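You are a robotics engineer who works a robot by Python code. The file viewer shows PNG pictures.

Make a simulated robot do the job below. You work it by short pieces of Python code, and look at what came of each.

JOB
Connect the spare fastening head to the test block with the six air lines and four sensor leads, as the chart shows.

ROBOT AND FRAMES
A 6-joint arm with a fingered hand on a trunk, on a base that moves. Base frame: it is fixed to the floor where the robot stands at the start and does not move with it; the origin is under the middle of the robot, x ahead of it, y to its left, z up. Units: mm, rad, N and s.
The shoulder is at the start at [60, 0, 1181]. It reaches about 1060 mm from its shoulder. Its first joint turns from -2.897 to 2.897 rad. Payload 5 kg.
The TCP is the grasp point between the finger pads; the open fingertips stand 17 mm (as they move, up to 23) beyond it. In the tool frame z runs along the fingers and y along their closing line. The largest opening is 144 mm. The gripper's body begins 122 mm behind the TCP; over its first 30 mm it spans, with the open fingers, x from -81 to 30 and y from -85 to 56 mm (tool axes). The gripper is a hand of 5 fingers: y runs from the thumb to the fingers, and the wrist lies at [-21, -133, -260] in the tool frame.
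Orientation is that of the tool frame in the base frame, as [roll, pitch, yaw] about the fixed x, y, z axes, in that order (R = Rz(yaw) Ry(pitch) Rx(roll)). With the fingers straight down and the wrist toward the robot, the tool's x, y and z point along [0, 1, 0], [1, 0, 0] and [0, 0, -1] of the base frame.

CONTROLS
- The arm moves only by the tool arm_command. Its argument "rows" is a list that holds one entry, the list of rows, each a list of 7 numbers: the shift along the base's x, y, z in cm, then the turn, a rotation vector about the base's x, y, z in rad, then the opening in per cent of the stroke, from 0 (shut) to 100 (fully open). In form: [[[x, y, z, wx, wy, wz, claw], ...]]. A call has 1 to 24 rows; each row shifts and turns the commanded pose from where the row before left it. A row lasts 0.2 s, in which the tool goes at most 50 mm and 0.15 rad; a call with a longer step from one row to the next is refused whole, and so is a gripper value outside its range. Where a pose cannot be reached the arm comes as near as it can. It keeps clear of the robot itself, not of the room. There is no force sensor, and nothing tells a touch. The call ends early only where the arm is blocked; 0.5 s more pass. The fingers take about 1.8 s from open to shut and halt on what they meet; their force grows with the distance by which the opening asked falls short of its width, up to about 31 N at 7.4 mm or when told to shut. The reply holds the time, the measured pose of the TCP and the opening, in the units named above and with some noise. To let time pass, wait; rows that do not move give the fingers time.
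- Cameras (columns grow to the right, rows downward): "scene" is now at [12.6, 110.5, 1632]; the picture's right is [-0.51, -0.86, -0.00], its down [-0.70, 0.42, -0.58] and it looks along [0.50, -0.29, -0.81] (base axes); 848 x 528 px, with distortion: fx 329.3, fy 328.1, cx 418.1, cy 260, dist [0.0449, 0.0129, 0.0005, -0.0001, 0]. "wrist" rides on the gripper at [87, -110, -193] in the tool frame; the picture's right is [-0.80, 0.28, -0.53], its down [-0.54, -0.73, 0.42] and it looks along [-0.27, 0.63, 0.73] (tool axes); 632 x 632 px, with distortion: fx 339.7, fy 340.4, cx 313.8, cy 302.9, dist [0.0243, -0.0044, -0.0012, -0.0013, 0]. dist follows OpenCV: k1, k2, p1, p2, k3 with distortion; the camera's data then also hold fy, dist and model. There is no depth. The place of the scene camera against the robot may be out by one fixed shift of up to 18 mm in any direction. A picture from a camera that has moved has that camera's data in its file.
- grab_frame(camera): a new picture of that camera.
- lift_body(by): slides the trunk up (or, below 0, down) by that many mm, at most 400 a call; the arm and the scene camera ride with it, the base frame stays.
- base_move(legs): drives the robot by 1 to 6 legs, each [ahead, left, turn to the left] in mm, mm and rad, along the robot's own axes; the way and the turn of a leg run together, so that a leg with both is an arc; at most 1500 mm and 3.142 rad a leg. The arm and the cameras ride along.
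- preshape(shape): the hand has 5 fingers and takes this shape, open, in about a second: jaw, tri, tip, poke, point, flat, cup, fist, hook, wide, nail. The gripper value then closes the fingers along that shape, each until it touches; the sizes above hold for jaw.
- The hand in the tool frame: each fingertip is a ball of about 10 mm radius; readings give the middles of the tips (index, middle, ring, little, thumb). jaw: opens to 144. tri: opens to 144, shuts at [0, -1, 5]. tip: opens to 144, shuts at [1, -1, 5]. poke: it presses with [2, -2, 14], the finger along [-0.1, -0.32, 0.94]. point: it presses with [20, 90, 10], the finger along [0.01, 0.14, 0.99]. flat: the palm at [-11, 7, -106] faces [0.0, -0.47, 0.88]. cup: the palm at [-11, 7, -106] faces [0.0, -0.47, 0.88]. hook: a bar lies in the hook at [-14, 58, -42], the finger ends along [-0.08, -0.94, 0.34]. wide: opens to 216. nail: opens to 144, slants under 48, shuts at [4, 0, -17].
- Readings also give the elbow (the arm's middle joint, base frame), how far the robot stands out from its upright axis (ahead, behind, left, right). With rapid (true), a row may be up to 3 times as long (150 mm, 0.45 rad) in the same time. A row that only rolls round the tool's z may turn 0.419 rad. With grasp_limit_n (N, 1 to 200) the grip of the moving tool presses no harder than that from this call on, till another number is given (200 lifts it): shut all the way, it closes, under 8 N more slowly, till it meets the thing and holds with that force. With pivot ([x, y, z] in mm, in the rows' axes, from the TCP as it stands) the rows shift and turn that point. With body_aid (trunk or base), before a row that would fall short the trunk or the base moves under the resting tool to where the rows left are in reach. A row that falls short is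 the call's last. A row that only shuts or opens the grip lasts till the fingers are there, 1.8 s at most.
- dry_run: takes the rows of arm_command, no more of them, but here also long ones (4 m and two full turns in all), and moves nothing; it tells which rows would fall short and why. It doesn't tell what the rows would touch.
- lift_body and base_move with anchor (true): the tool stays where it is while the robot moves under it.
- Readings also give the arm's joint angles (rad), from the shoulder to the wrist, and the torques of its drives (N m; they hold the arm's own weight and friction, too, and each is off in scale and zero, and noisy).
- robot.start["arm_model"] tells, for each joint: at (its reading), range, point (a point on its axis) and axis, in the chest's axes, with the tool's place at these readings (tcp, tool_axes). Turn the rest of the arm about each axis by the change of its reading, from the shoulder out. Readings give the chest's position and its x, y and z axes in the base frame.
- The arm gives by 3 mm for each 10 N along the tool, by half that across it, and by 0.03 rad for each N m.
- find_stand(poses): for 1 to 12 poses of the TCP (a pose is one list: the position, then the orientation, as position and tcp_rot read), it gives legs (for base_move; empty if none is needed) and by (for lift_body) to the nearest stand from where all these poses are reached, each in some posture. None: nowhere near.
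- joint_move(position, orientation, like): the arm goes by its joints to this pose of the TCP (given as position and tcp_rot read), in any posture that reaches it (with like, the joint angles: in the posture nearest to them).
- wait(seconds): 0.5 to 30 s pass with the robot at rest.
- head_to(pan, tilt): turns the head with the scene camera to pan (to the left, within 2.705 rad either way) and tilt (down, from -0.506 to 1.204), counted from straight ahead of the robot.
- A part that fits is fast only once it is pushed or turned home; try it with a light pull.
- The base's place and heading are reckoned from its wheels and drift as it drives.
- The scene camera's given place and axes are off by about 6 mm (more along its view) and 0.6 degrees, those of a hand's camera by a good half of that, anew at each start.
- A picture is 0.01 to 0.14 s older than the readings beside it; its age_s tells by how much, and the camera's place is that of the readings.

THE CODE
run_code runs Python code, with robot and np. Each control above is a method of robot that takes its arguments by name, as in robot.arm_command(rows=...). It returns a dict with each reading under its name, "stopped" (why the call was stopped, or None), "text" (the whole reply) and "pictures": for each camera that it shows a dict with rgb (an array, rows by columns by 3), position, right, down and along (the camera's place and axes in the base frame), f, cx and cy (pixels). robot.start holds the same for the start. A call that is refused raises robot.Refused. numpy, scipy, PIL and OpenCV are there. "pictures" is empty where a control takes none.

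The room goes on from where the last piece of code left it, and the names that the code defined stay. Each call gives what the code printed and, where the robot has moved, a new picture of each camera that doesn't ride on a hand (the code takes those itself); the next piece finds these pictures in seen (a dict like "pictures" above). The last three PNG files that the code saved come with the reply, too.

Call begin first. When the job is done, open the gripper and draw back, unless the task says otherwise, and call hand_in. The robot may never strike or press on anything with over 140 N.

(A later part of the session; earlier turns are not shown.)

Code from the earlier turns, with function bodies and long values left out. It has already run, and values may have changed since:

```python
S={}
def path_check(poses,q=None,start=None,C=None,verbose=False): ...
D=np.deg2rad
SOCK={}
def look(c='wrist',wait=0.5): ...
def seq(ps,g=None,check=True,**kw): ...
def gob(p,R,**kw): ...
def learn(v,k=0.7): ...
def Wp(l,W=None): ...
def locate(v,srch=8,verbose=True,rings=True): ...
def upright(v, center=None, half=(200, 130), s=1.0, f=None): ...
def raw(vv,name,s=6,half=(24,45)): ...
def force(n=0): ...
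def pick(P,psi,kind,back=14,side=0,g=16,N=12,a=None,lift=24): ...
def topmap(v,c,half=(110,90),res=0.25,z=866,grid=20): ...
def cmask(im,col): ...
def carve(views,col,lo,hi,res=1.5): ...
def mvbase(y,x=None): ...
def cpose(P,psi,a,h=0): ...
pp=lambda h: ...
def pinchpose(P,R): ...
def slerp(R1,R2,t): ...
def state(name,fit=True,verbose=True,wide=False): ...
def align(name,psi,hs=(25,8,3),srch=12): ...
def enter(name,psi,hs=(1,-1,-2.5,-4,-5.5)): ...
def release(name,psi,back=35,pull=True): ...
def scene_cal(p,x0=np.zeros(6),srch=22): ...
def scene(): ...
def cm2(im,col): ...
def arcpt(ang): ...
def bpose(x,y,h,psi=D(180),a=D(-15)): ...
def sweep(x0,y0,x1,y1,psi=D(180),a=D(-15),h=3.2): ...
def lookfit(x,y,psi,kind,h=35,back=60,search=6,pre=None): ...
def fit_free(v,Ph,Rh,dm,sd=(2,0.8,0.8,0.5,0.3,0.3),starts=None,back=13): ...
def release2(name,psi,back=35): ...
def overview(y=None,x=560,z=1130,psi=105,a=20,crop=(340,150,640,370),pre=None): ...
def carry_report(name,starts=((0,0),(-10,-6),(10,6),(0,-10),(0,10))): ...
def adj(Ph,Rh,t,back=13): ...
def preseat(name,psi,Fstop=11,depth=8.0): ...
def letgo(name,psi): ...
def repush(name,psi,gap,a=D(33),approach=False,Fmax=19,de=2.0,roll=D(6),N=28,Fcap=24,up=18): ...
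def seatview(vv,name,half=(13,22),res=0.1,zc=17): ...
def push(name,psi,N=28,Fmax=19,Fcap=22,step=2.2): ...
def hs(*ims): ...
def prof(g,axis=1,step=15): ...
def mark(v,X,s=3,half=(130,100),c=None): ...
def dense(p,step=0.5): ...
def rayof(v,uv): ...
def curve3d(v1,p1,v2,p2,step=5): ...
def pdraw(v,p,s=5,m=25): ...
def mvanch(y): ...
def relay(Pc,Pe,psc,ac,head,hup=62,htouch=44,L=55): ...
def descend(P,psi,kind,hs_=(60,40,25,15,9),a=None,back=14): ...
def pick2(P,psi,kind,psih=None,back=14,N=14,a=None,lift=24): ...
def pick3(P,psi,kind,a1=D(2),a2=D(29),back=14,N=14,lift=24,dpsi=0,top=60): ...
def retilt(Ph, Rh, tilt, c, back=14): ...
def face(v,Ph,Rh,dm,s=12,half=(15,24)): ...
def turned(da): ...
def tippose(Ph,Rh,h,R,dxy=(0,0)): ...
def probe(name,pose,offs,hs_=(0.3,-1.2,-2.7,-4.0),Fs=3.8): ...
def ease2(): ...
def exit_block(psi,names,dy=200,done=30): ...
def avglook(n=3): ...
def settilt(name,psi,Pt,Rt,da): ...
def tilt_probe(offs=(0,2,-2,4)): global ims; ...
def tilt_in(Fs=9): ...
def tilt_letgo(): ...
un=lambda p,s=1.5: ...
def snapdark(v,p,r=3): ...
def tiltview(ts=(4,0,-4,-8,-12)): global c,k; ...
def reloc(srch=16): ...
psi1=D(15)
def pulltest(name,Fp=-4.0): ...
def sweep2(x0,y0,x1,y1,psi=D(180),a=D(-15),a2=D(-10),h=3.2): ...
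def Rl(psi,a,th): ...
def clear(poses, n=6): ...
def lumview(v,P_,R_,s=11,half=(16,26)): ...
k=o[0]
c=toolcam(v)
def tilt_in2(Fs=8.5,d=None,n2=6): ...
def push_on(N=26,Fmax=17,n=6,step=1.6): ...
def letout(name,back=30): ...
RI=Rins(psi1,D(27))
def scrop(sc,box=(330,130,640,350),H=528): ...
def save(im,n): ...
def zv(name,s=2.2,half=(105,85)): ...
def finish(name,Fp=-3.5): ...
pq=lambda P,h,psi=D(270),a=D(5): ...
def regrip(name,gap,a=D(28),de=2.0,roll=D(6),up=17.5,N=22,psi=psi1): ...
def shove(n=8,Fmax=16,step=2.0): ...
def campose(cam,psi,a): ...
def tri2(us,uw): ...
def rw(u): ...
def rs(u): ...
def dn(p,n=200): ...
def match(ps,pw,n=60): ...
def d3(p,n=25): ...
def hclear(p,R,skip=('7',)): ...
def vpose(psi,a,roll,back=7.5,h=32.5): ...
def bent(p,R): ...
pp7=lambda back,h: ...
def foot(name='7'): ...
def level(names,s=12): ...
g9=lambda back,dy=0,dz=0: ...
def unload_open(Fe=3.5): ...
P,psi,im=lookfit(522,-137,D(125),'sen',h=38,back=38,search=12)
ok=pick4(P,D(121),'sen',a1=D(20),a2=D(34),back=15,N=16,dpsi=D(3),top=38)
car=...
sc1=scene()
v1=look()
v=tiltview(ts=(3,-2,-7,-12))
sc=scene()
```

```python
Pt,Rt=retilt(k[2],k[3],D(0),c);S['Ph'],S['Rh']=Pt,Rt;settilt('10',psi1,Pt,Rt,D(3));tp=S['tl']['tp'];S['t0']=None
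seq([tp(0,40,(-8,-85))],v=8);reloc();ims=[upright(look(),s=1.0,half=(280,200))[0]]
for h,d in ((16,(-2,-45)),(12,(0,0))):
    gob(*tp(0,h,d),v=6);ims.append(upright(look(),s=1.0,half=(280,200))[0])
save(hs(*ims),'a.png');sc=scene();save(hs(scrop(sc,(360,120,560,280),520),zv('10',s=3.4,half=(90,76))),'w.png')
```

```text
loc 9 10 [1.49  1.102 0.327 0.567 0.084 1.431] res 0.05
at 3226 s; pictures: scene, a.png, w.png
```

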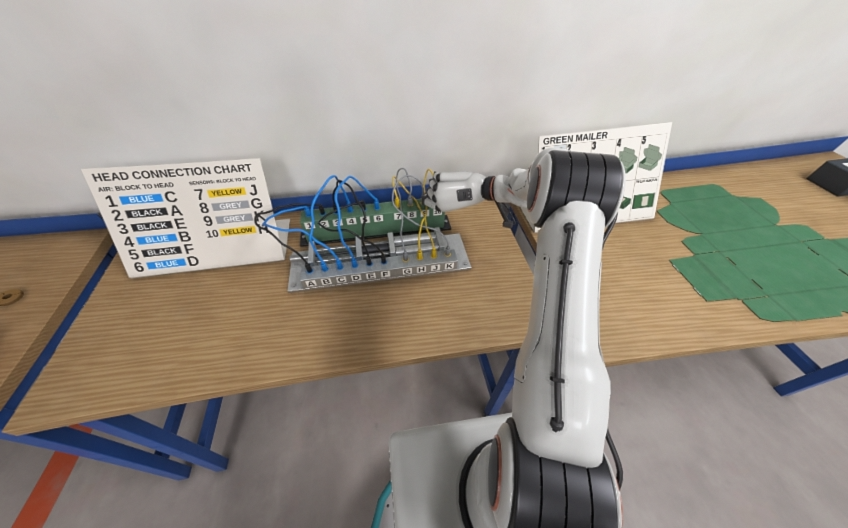

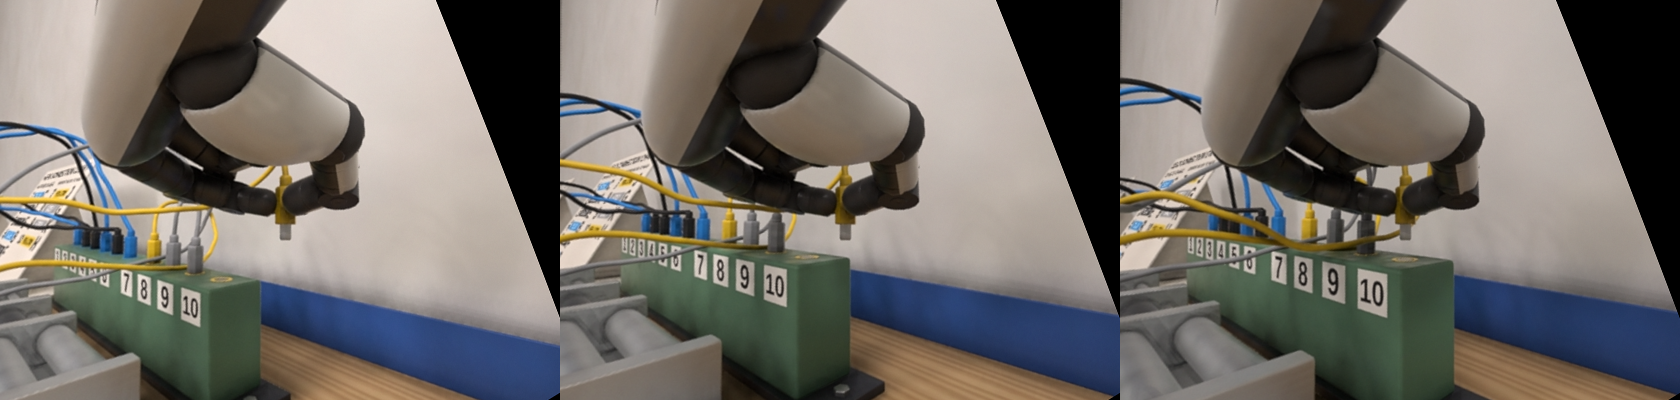

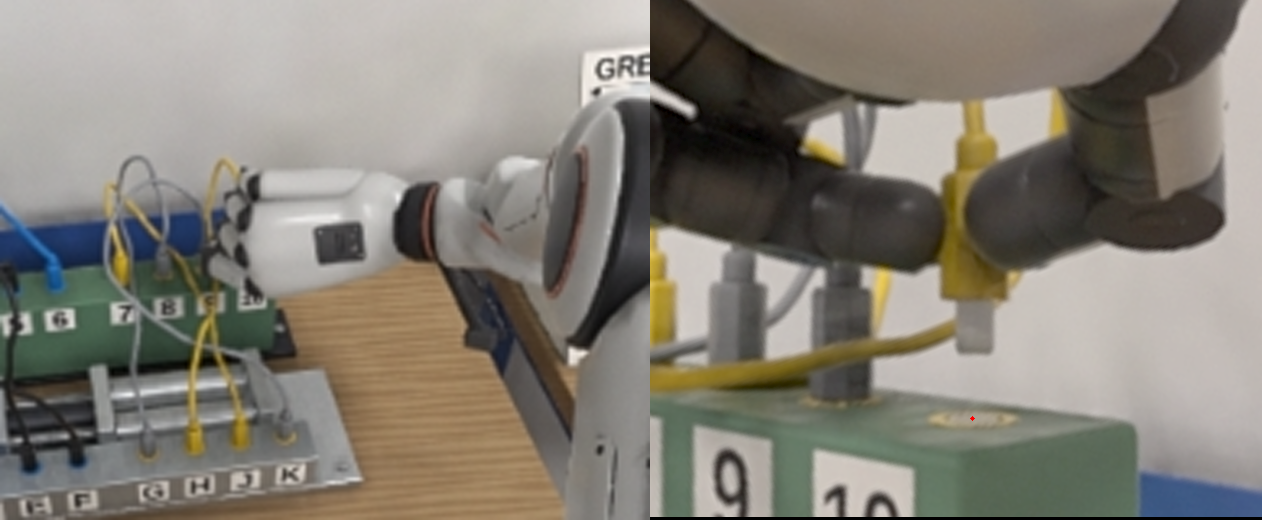

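```python
v=tiltview(ts=(4,0,-4,-8));save(lumview(v,k[2],k[3],s=11),'w.png')
```

```text
4.9 [  4.9  12.3 -15.5   4.  -16.  -18.4]
(0, 0) [ 0.1 -0.3 -0.3 -0.1  3.2 -2.9] 178.3
(-6, 2) [ 0.3 -0.4 -0.2  4.2 -0.6  1.6] 179.9
(-12, 4) [ 0.3 -0.4 -0.2  4.2 -0.6  1.6] 179.9
(6, -2) [ 0.1 -0.3 -0.3  0.3  3.7 -3.4] 178.4
fit tilt -1.5
4 [15.9 -0.7 -4. ] [0.912 0.048 0.408] 24.1
0 [16.2 -1.2 -4.8] [0.936 0.015 0.352] 20.6
-4 [16.5 -1.6 -5.6] [ 0.956 -0.018  0.294] 17.1
-8 [16.9 -2.1 -6.4] [ 0.971 -0.052  0.234] 13.6
at 3227 s; pictures: scene, a.png, w.png
```

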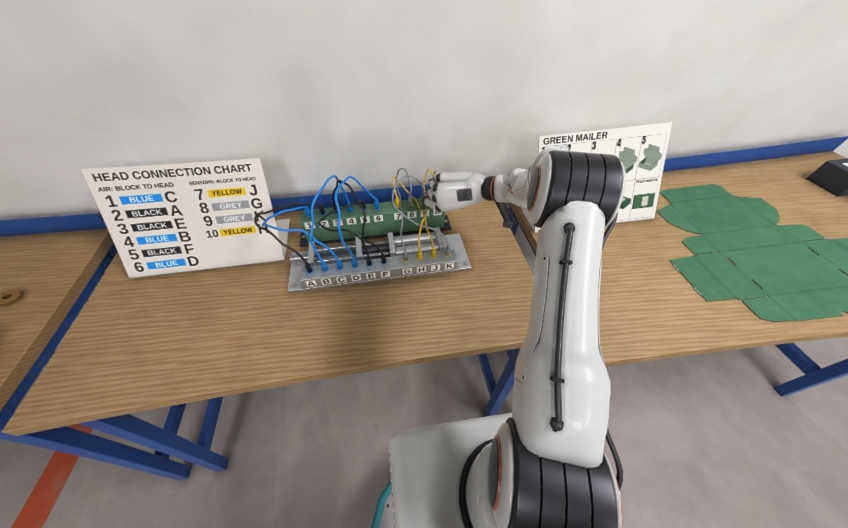

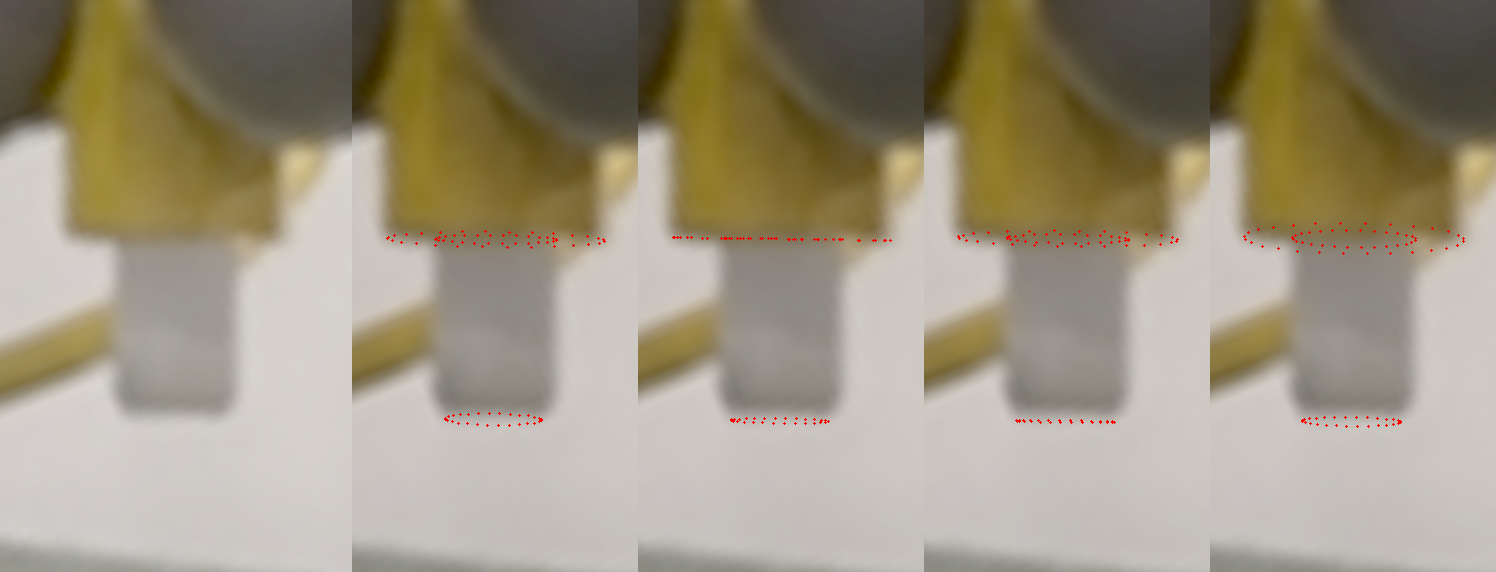

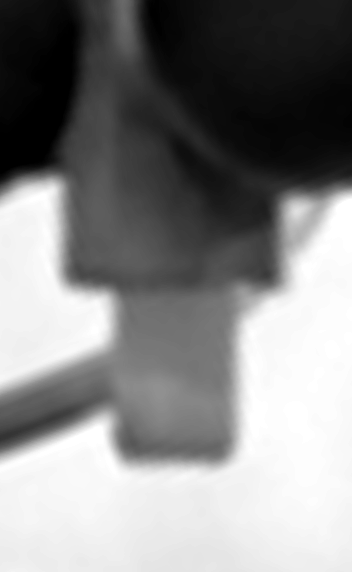

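```python
import inspect
Pt,Rt=retilt(k[2],k[3],D(-1.5),c);S['t0']=None;settilt('10',psi1,Pt,Rt,D(3))
ims=tilt_probe(offs=(0,-1.8,1.8,3.5))
save(hs(*ims),'a.png');print(S['tl']['d'],S['tl']['h'])
```

```text
tip [-0.8 -1.  14.2] tilt [-3. -1.] F [0. 0. 0.] w 4.9
tip [0.8 0.3 3.9] tilt [-2.5 -0.6] F [0. 0. 0.] w 4.9
tip [0.5 0.5 2.7] tilt [-3.  -0.5] F [0. 0. 0.] w 4.9
[ 673.556 -767.157  979.551]
[0. 0.] 0.3 tip [-0.8 -0.9 -0. ] tilt [-3.2 -1. ] F [ 0.5  0.2 -0.1] w 4.9
[0. 0.] -1.2 tip [-0.6  0.  -1.6] tilt [-3.2 -1. ] F [ 0.7 -0.2  0.4] w 4.8
[0. 0.] -2.7 tip [-0.4  0.2 -2.4] tilt [-3.2 -1. ] F [ 0.5 -0.   1.8] w 4.8
[0. 0.] -4.0 tip [-0.5  0.1 -3.4] tilt [-3.2 -1. ] F [0.5 0.  1.7] w 3.6
[0. 0.] -4.0
at 3237 s; pictures: scene, a.png
```

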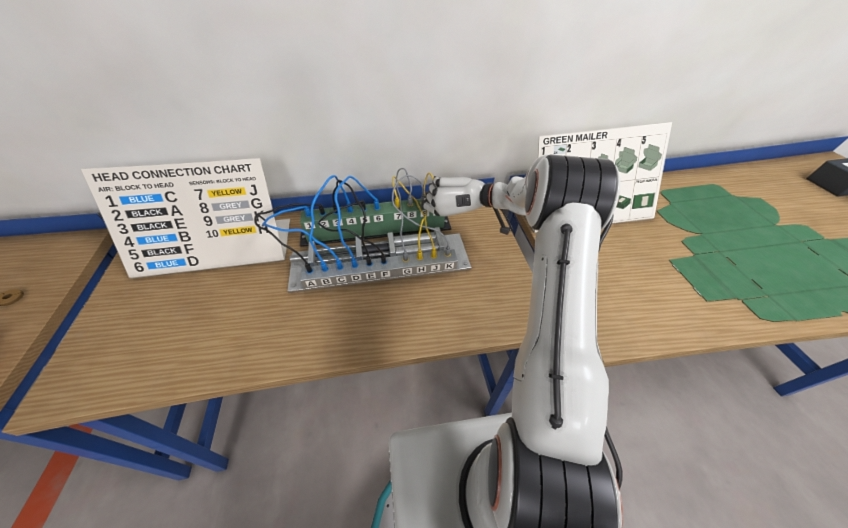

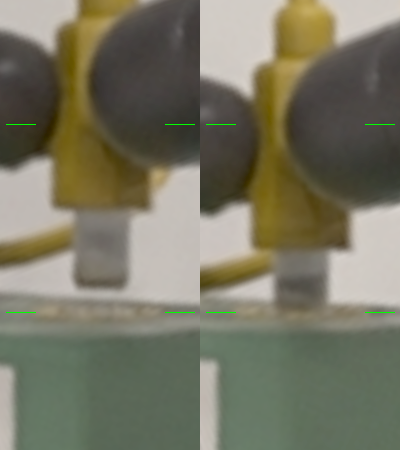

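```python
v=avglook();vv=locate(v,4,False) or v
print(v['width'],v['tips'][[0,4]],force())
im=raw(vv,'10',s=10,half=(25,40));save(hs(im,v['rgb']),'a.png')
```

```text
4.0 [[  4.9  12.3 -15.5]
 [  3.1 -16.1 -17. ]] [-0.457  0.146  1.235]
at 3238 s; pictures: scene, a.png
```

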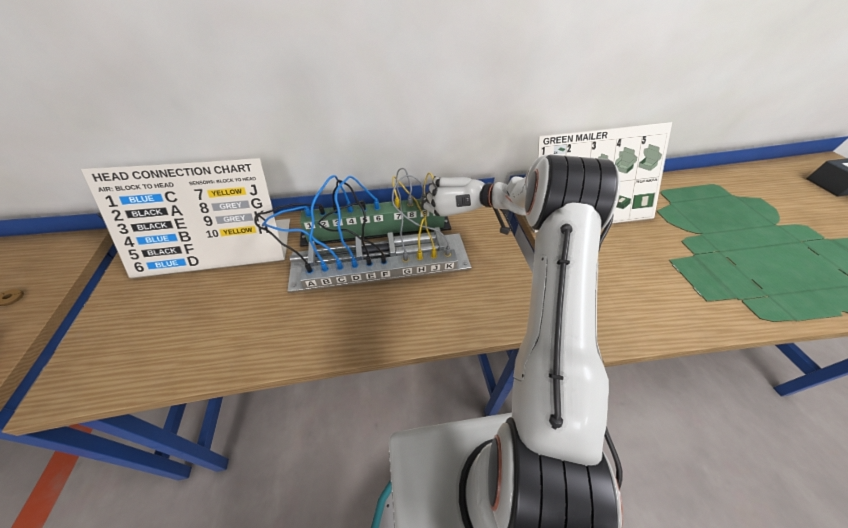

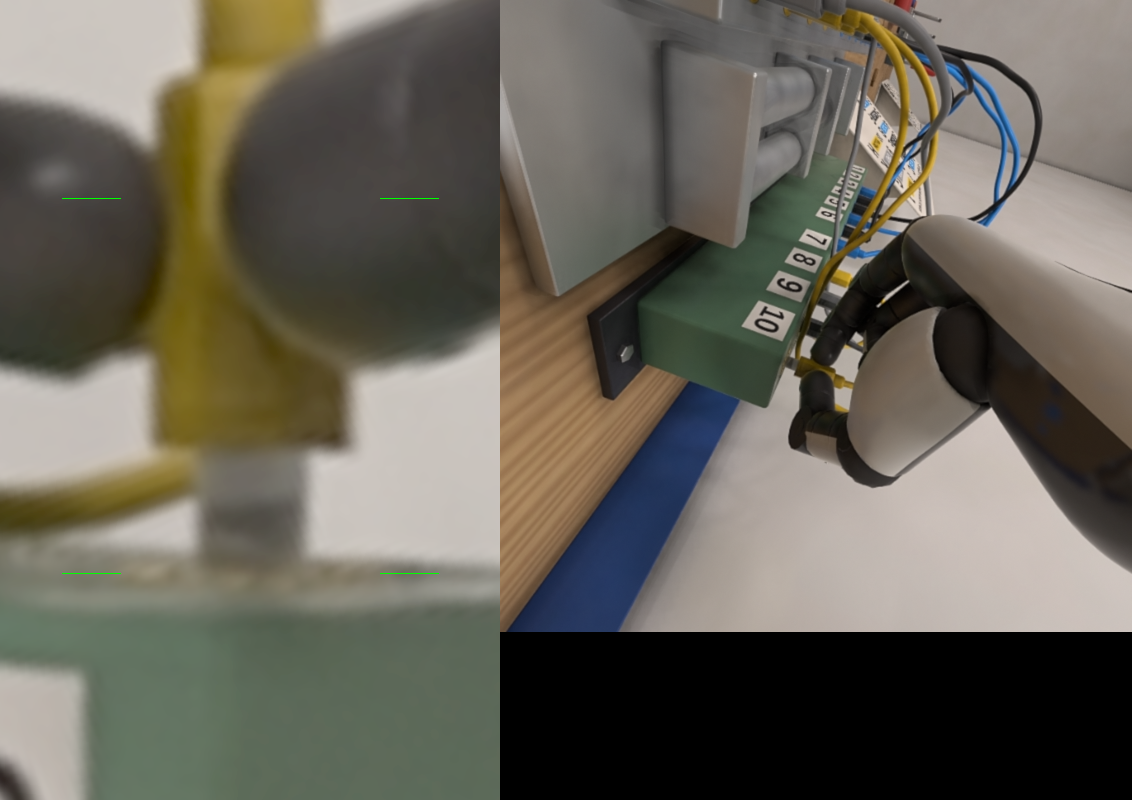

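```python
ims=tilt_in2();save(hs(*ims),'a.png')
```

```text
3 -4.5 tip [ 0.2  0.3 -3.8] tilt [-0.3 -0.2] F [1.1 1.  2.5] w 4.0
-6.0 [0. 0.] tip [-0.3 -0.2 -4.6] tilt [-0.3 -0.3] F [1.6 1.4 4.5] w 3.5
-7.5 [0. 0.] tip [ 0.1 -0.1 -6. ] tilt [-0.3 -0.2] F [1.2 2.8 4.3] w 3.5
-9.0 [0. 0.] tip [-0.4 -0.4 -6.9] tilt [-0.2 -0.3] F [1.5 3.6 6.8] w 3.5
-10.5 [0. 0.] tip [-0.1 -0.1 -7.8] tilt [-0.2 -0.2] F [1.6 3.4 7.9] w 3.5
-12.0 [0. 0.] tip [-0.5 -0.9 -8.4] tilt [-0.2 -0.3] F [1.6 3.6 7.9] w 3.5
at 3244 s; pictures: scene, a.png
```

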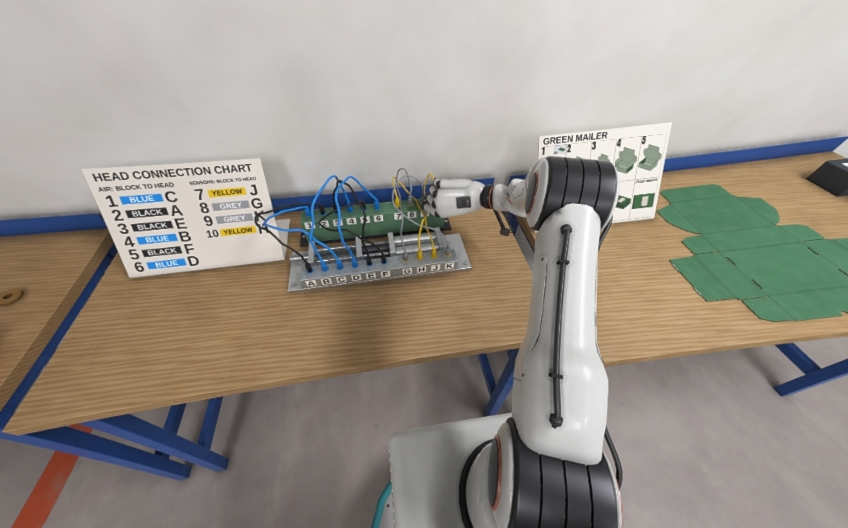

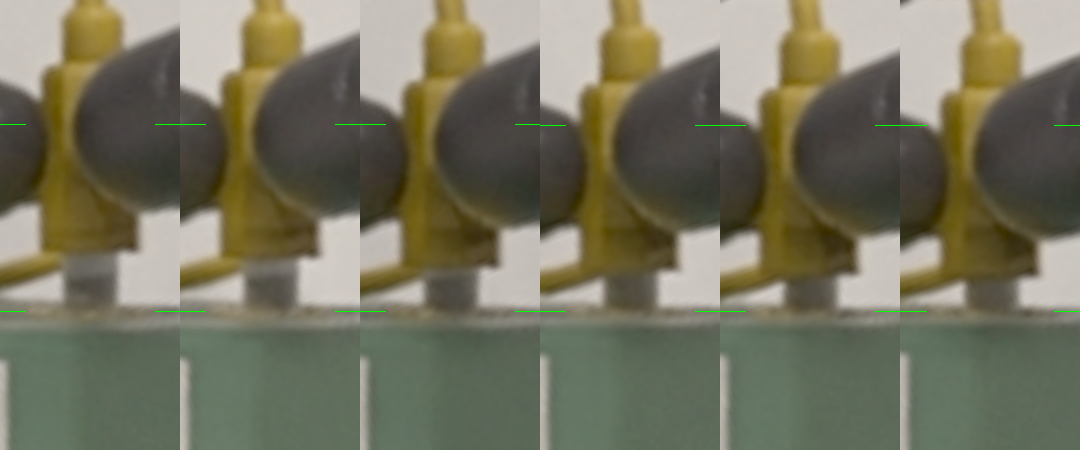

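```python
ims=tilt_in2(d=(0.2,0.6),n2=1);ims+=tilt_in2(d=(0.3,0.9),n2=1);save(hs(*ims),'a.png');print(S['tl']['h'],S['tl']['F'])
```

```text
-13.5 [0.2 0.6] tip [ 0.2 -0.5 -8.8] tilt [-0.2 -0.3] F [-0.6  2.3 11. ] w 4.0
-15.0 [0.3 0.9] tip [ 0.4 -0.  -9.3] tilt [-0.2 -0.3] F [-0.1  1.7 12.4] w 4.0
-15.0 12.40186974256027
at 3246 s; pictures: scene, a.png
```

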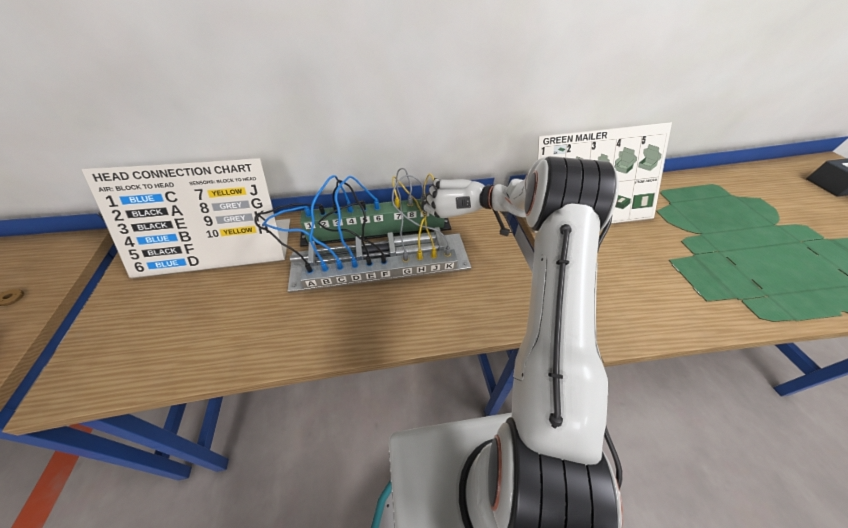

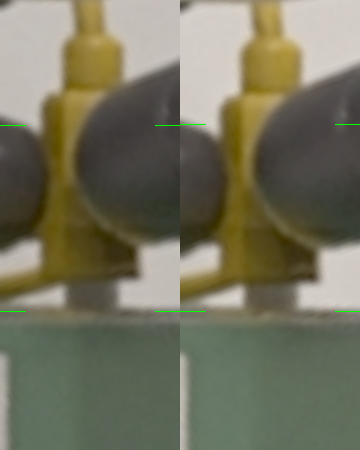

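```python
tilt_letgo();v=avglook();vv=locate(v,4,False) or v
print(v['width'],(vv['tp']+v['tips'][[0,4]]@vv['tR'].T-SOCK['10']).round(1),force())
im=raw(vv,'10',s=10,half=(25,40));save(hs(im,v['rgb']),'a.png')
```

```text
20.0 [[-10.6  19.7  14.8]
 [ -2.6 -18.8  16.5]] [ 0.758  0.057 -0.351]
at 3249 s; pictures: scene, a.png
```

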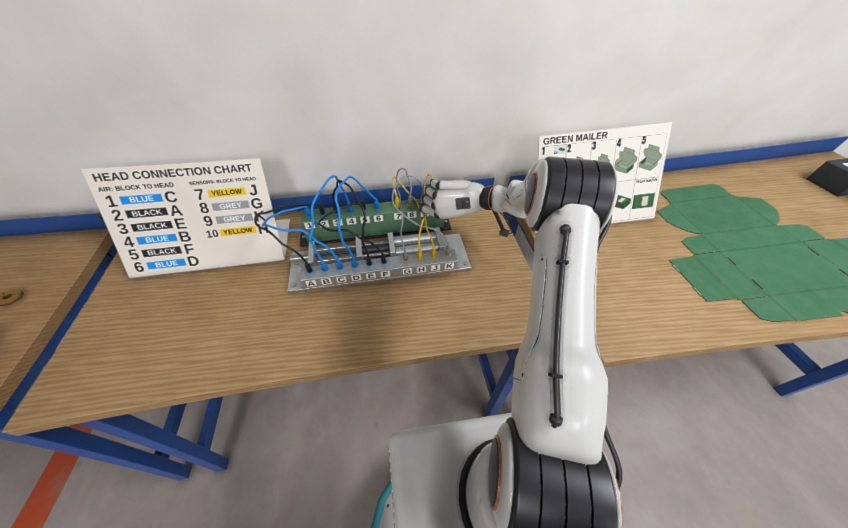

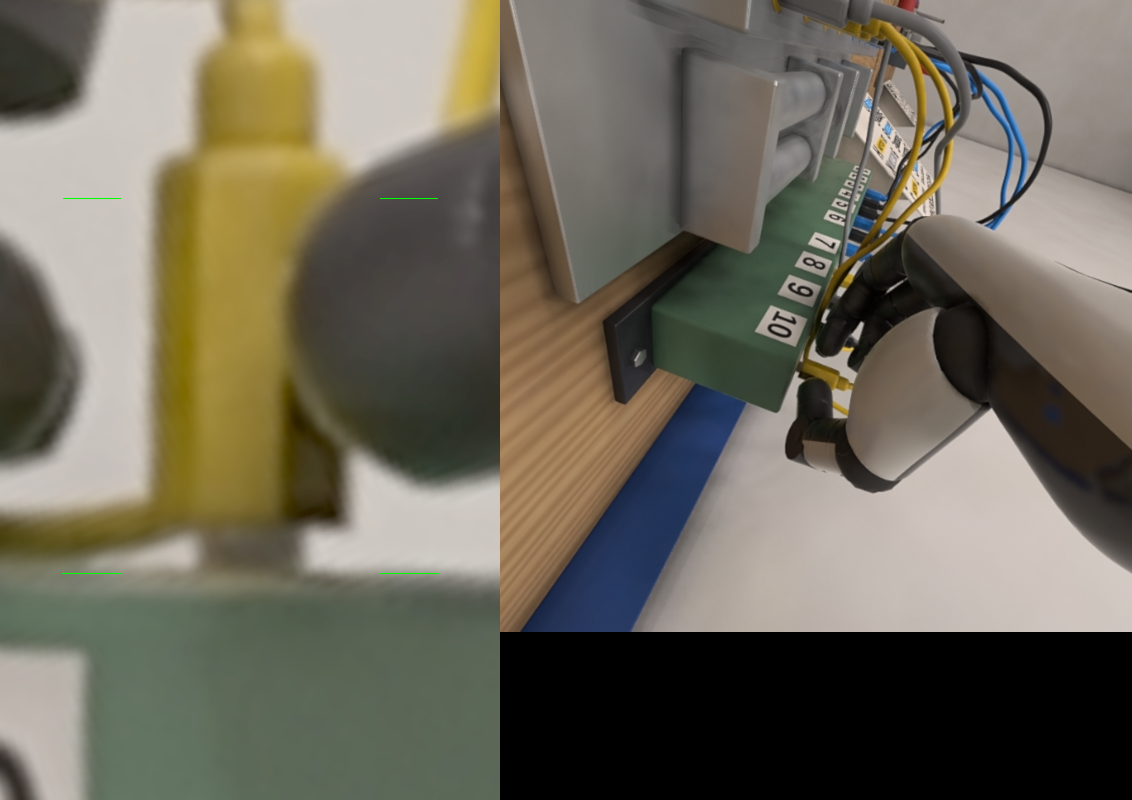

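```python
ims=regrip('10',5.0,up=18.5);save(hs(*ims),'a.png')
```

```text
6 9.3 [ -5.7  13.5  24.5   1.7 -15.9  22.9] [ 0.3 -0.9 -0.1]
14 6.8 [ -5.7  12.1  24.6   1.3 -16.3  24.2] [-0.2 -1.5  0.1]
22 6.1 [ -5.7  11.9  24.4   0.3 -14.5  22.8] [ 0.1 -1.8 -0.6]
at 3258 s; pictures: scene, a.png
```

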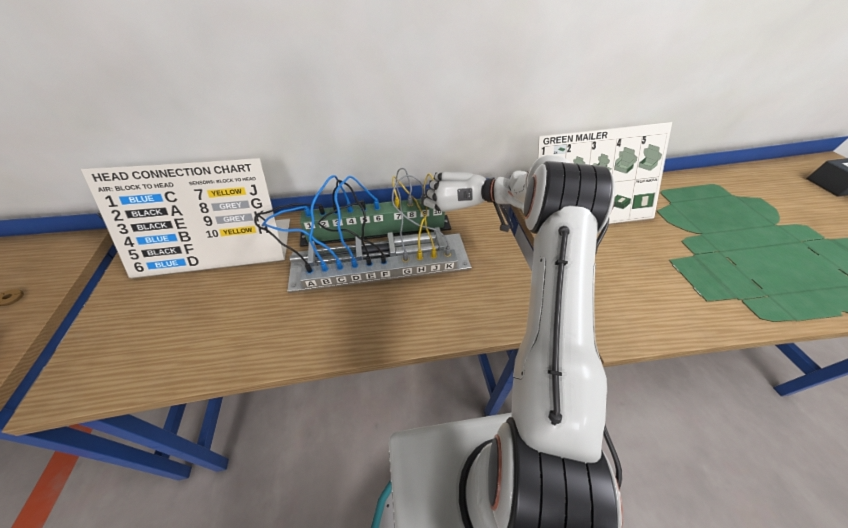

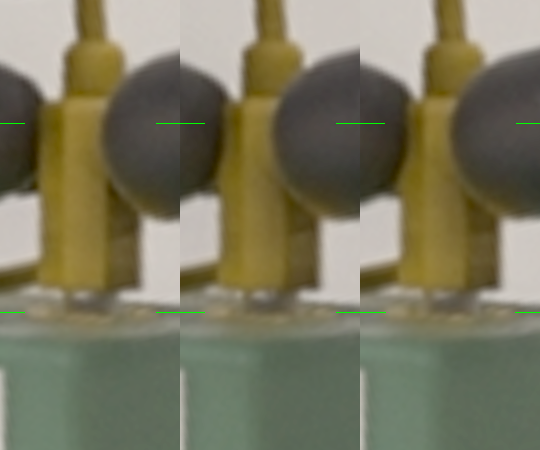

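```python
ims=shove(Fmax=17);save(hs(*ims),'a.png')
```

```text
-2.0 [0. 0.] [-0.3 -0.7 -0.6] [-0.8 -2.4  3.6] 6.1 1.6
-4.0 [ 0.  -0.3] [-0.  -0.4 -1.1] [-1.9 -2.2  7.7] 6.0 0.2
-6.0 [-0.2 -0.6] [ 0.4 -0.6 -1.5] [-2.4 -0.3 10.2] 6.0 0.2
-8.0 [-0.5 -0.6] [-0.1 -0.7 -3.8] [-0.2  0.2  8.7] 5.8 0.2
-10.0 [-0.5 -0.6] [ 0.  -0.6 -3.8] [ 0.1 -1.2 12.1] 6.2 0.6
-12.0 [-0.5 -0.7] [ 0.  -1.  -4.3] [-0.8  0.6 15.1] 6.2 0.6
-14.0 [-0.5 -0.7] [-0.7 -1.1 -6.4] [-4.4 -1.  16.1] 6.4 -1.7
-16.0 [-1.  -0.7] [-1.  -1.4 -7.1] [-4.1 -0.5 18.2] 6.4 -3.0
at 3265 s; pictures: scene, a.png
```

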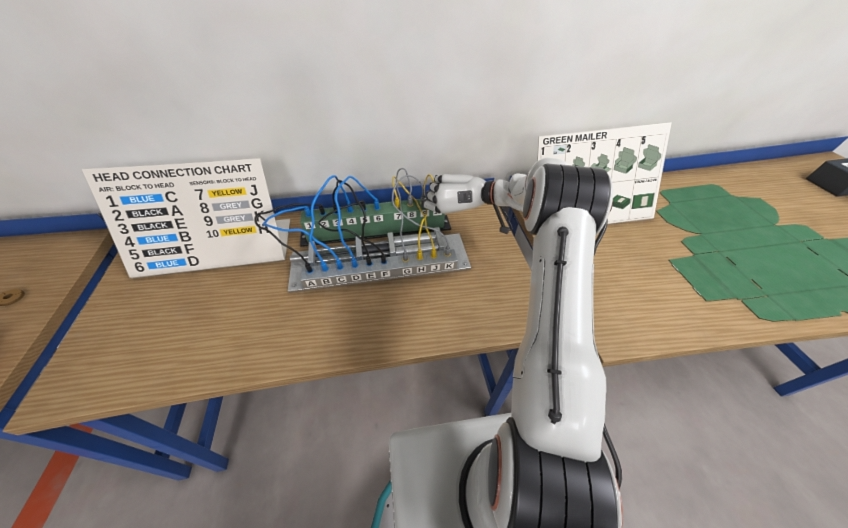

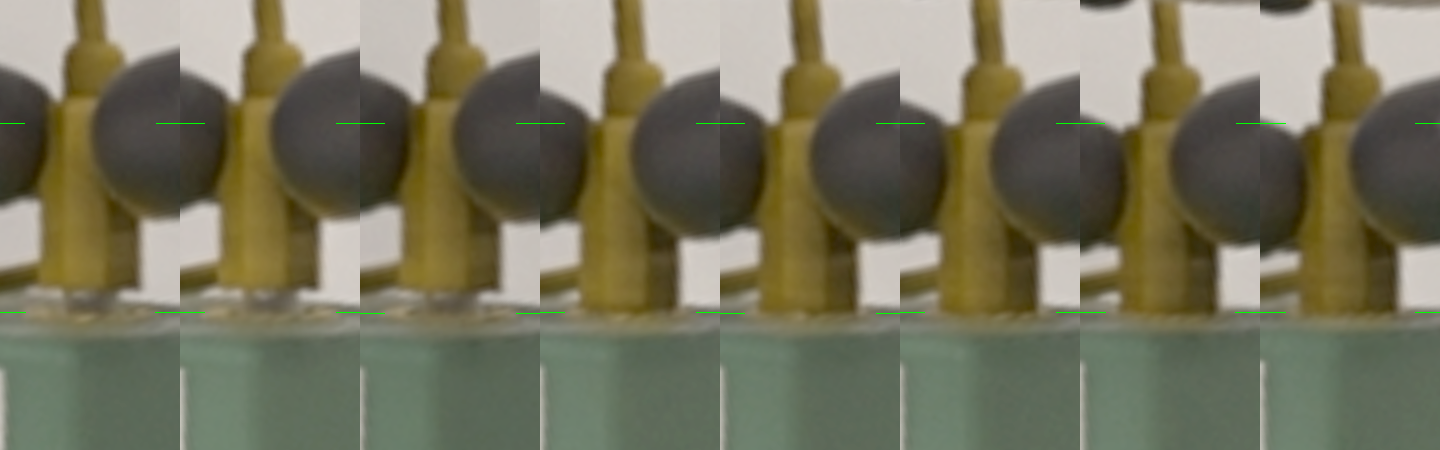

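```python
unload_open();v=avglook();vv=locate(v,4,False) or v
print(v['width'],(vv['tp']+v['tips'][[0,4]]@vv['tR'].T-SOCK['10']).round(1),force())
im=raw(vv,'10',s=10,half=(25,40));save(hs(im,v['rgb']),'a.png')
```

```text
unload -12.0 11.0; unload -9.3 7.4; unload -7.7 5.3; unload -6.7 3.7; unload -6.1 3.5; unload -5.5 1.3;24.2 [[ -6.9  22.8  20.4]
 [  3.6 -22.1  16.8]] [ 0.299  0.239 -0.155]
at 3274 s; pictures: scene, a.png
```

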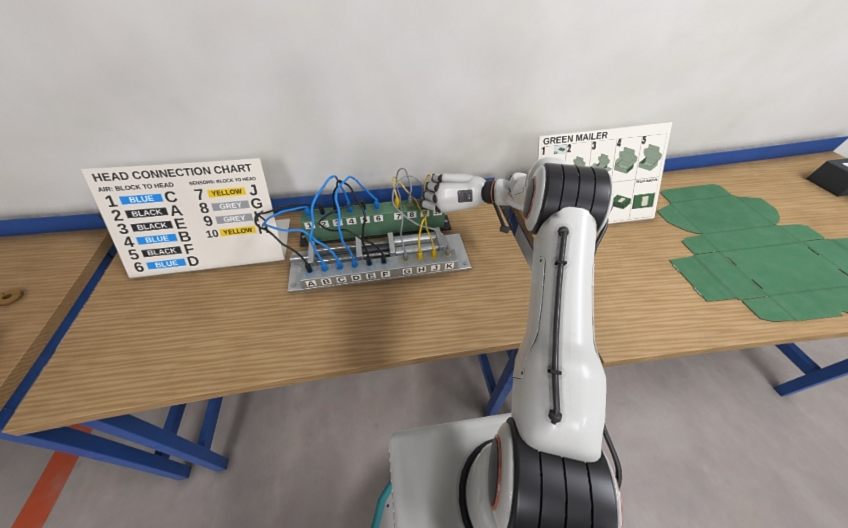

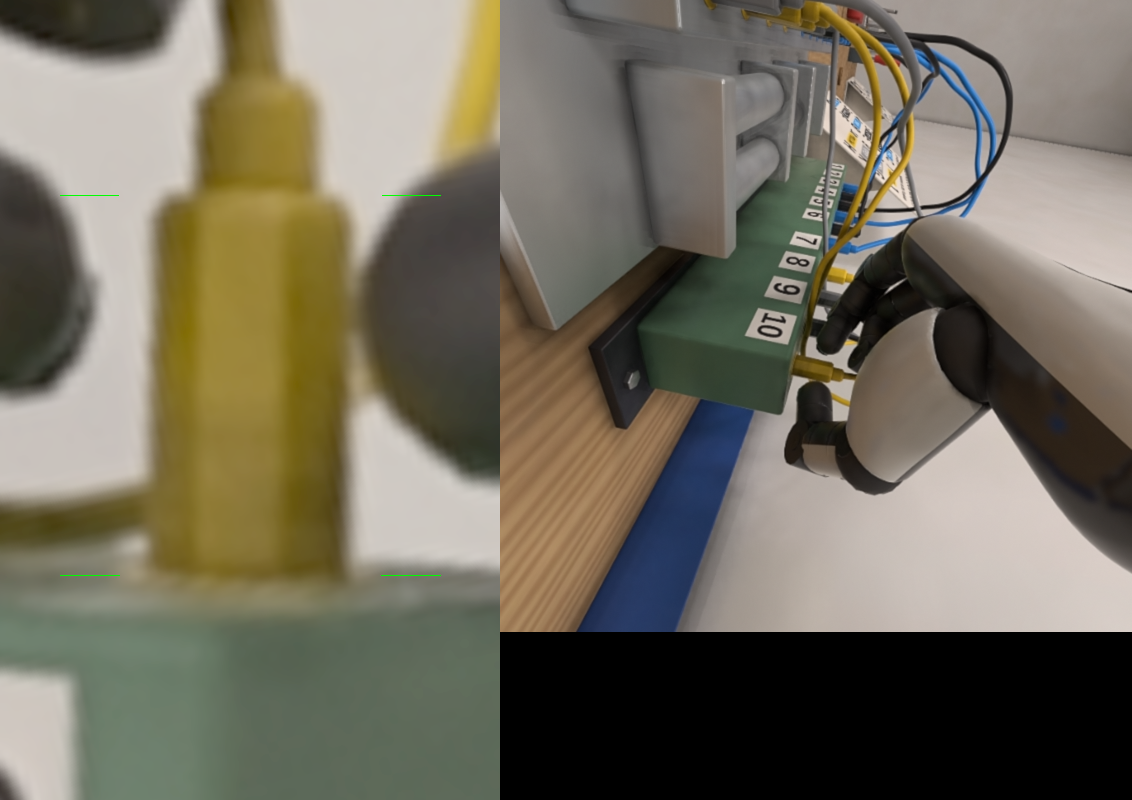

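```python
e=np.array([np.cos(psi1),np.sin(psi1),0]);p,R=S['rp']['gp'](dz=S['rp']['dz'])
gob(p-e*14+[0,0,4],R,v=6);i1=zv('10');print(force().round(1))
gob(p-e*28+[0,-6,10],R,v=6);i2=zv('10');print(force().round(1))
save(hs(i1,i2,look()['rgb']),'a.png')
```

```text
[0.8 0.  0.1]
[ 1.7  0.8 -0.1]
at 3278 s; pictures: scene, a.png
```

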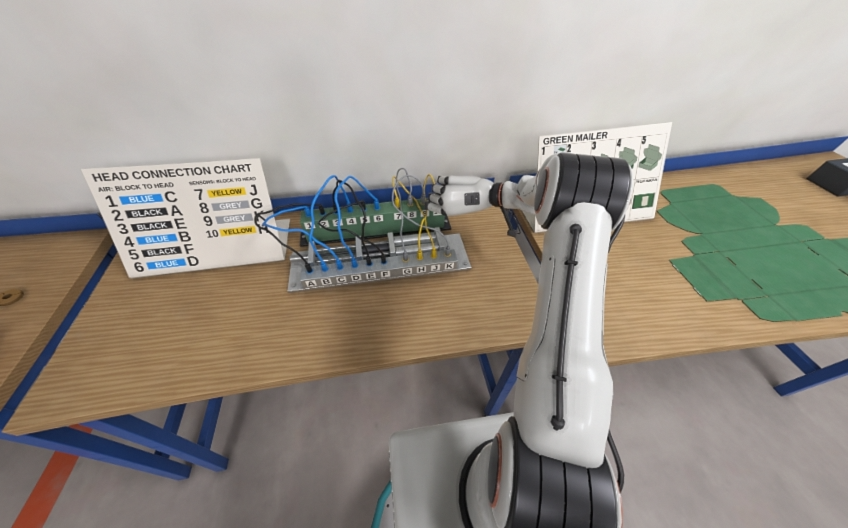

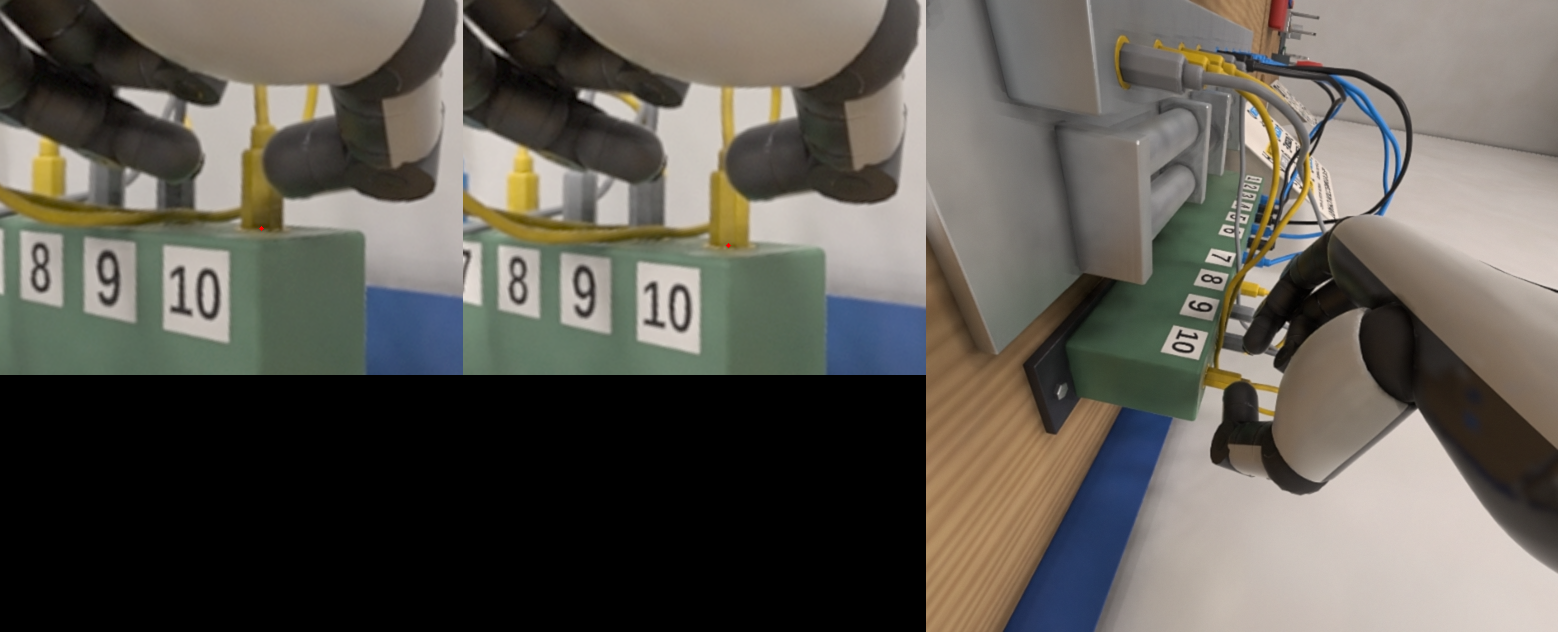

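```python
gob(p-e*42+[0,-14,18],R,v=8);print(force().round(1))
gob(p-e*42+[0,-70,30],R,v=12);print(force().round(1))
v=look();vv=locate(v,4,False) or v;print(vv['position'],S['b'],S['br'])
for cam,a in [(SOCK['9']+[-171,-215,3],11),(SOCK['9']+[-200,-235,3],11),(SOCK['9']+[-220,-215,3],11),(SOCK['9']+[-220,-215,3],20)]:
    pp,RR=campose(cam,15,a);print(cam,a,(pp+v['tips']@RR.T).round(0).tolist(),(pp+RR@[-21,-133,-260]).round(0))
sc=scene();save(hs(scrop(sc,(280,140,520,300),700),v['rgb']),'a.png')
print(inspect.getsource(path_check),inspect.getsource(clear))
```

```text
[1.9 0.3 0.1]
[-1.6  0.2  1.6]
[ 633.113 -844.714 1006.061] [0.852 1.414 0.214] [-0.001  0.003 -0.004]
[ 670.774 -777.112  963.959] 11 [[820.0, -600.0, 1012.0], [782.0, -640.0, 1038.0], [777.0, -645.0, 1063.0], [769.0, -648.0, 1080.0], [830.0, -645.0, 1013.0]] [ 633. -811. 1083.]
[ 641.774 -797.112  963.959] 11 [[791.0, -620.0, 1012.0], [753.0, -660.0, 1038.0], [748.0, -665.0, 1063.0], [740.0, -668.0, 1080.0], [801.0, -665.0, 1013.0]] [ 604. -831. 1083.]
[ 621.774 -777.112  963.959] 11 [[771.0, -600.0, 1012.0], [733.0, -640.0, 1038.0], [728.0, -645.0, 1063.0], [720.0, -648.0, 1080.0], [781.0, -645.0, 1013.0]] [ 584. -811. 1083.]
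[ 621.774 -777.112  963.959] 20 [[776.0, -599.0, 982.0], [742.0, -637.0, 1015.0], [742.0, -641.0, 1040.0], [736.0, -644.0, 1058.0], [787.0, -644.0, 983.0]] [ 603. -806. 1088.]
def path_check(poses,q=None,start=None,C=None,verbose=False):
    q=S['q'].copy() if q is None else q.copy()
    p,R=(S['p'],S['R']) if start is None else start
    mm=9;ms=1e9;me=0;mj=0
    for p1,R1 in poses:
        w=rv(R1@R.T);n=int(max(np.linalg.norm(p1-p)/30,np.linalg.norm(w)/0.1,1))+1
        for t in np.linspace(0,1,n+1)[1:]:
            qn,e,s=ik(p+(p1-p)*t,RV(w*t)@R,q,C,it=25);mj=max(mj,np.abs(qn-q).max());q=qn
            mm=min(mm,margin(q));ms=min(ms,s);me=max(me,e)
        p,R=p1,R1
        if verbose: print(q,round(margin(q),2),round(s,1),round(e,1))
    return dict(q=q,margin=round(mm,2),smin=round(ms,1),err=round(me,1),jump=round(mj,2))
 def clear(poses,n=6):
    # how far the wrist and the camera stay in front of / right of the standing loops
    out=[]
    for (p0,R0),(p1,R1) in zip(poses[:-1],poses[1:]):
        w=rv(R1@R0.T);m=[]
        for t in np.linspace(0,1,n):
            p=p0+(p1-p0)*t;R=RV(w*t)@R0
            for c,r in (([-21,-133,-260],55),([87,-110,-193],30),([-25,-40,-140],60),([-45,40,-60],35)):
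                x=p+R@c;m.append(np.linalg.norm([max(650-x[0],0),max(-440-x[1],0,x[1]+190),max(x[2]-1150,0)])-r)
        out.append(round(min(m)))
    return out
at 3283 s; pictures: scene, a.png
```

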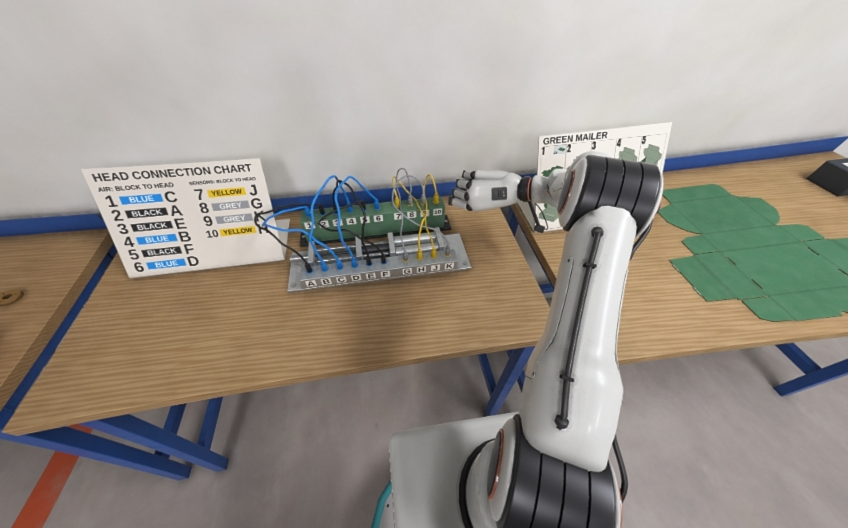

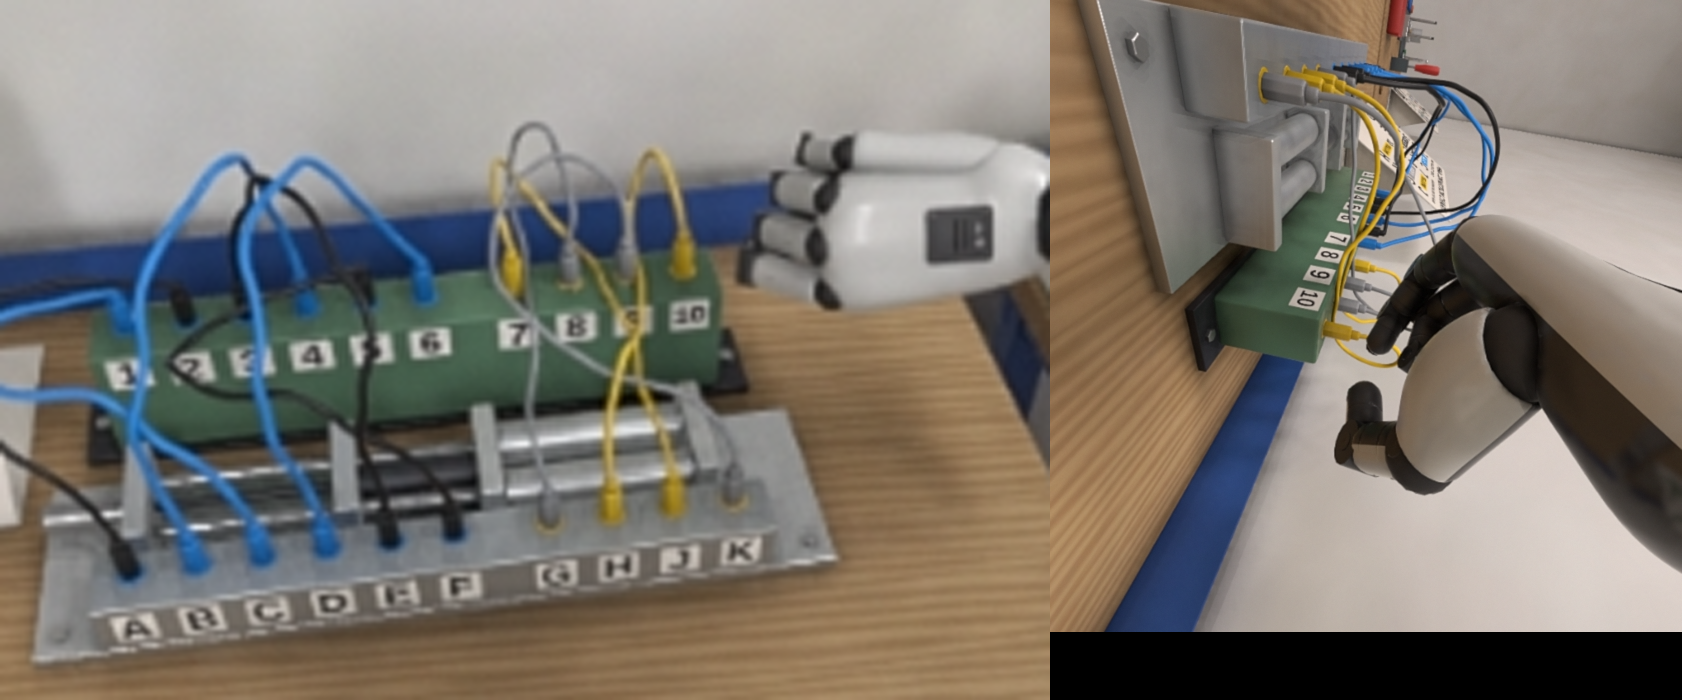

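```python
pp,RR=campose(SOCK['9']+[-185,-230,3],15,11)
print(path_check([(pp+[0,-40,10],RR),(pp,RR)]))
gob(pp+[0,-40,10],RR,v=15,wv=0.06);gob(pp,RR,v=10)
for i in range(2):
    v=look();vv=locate(v,5,False)
    if vv: learn(vv,0.9);gob(pp,RR,v=6)
ims=level(['6','7','8','9','10']);save(hs(*ims),'a.png');save(look()['rgb'],'b.png')
```

```text
{'q': array([ 0.423,  0.922,  0.   ,  1.486, -1.042, -1.549, -0.26 ]), 'margin': np.float64(1.08), 'smin': np.float64(100.3), 'err': np.float64(0.0), 'jump': np.float64(0.11)}
[ 652.3 -797.7  959.7]
at 3290 s; pictures: scene, a.png, b.png
```

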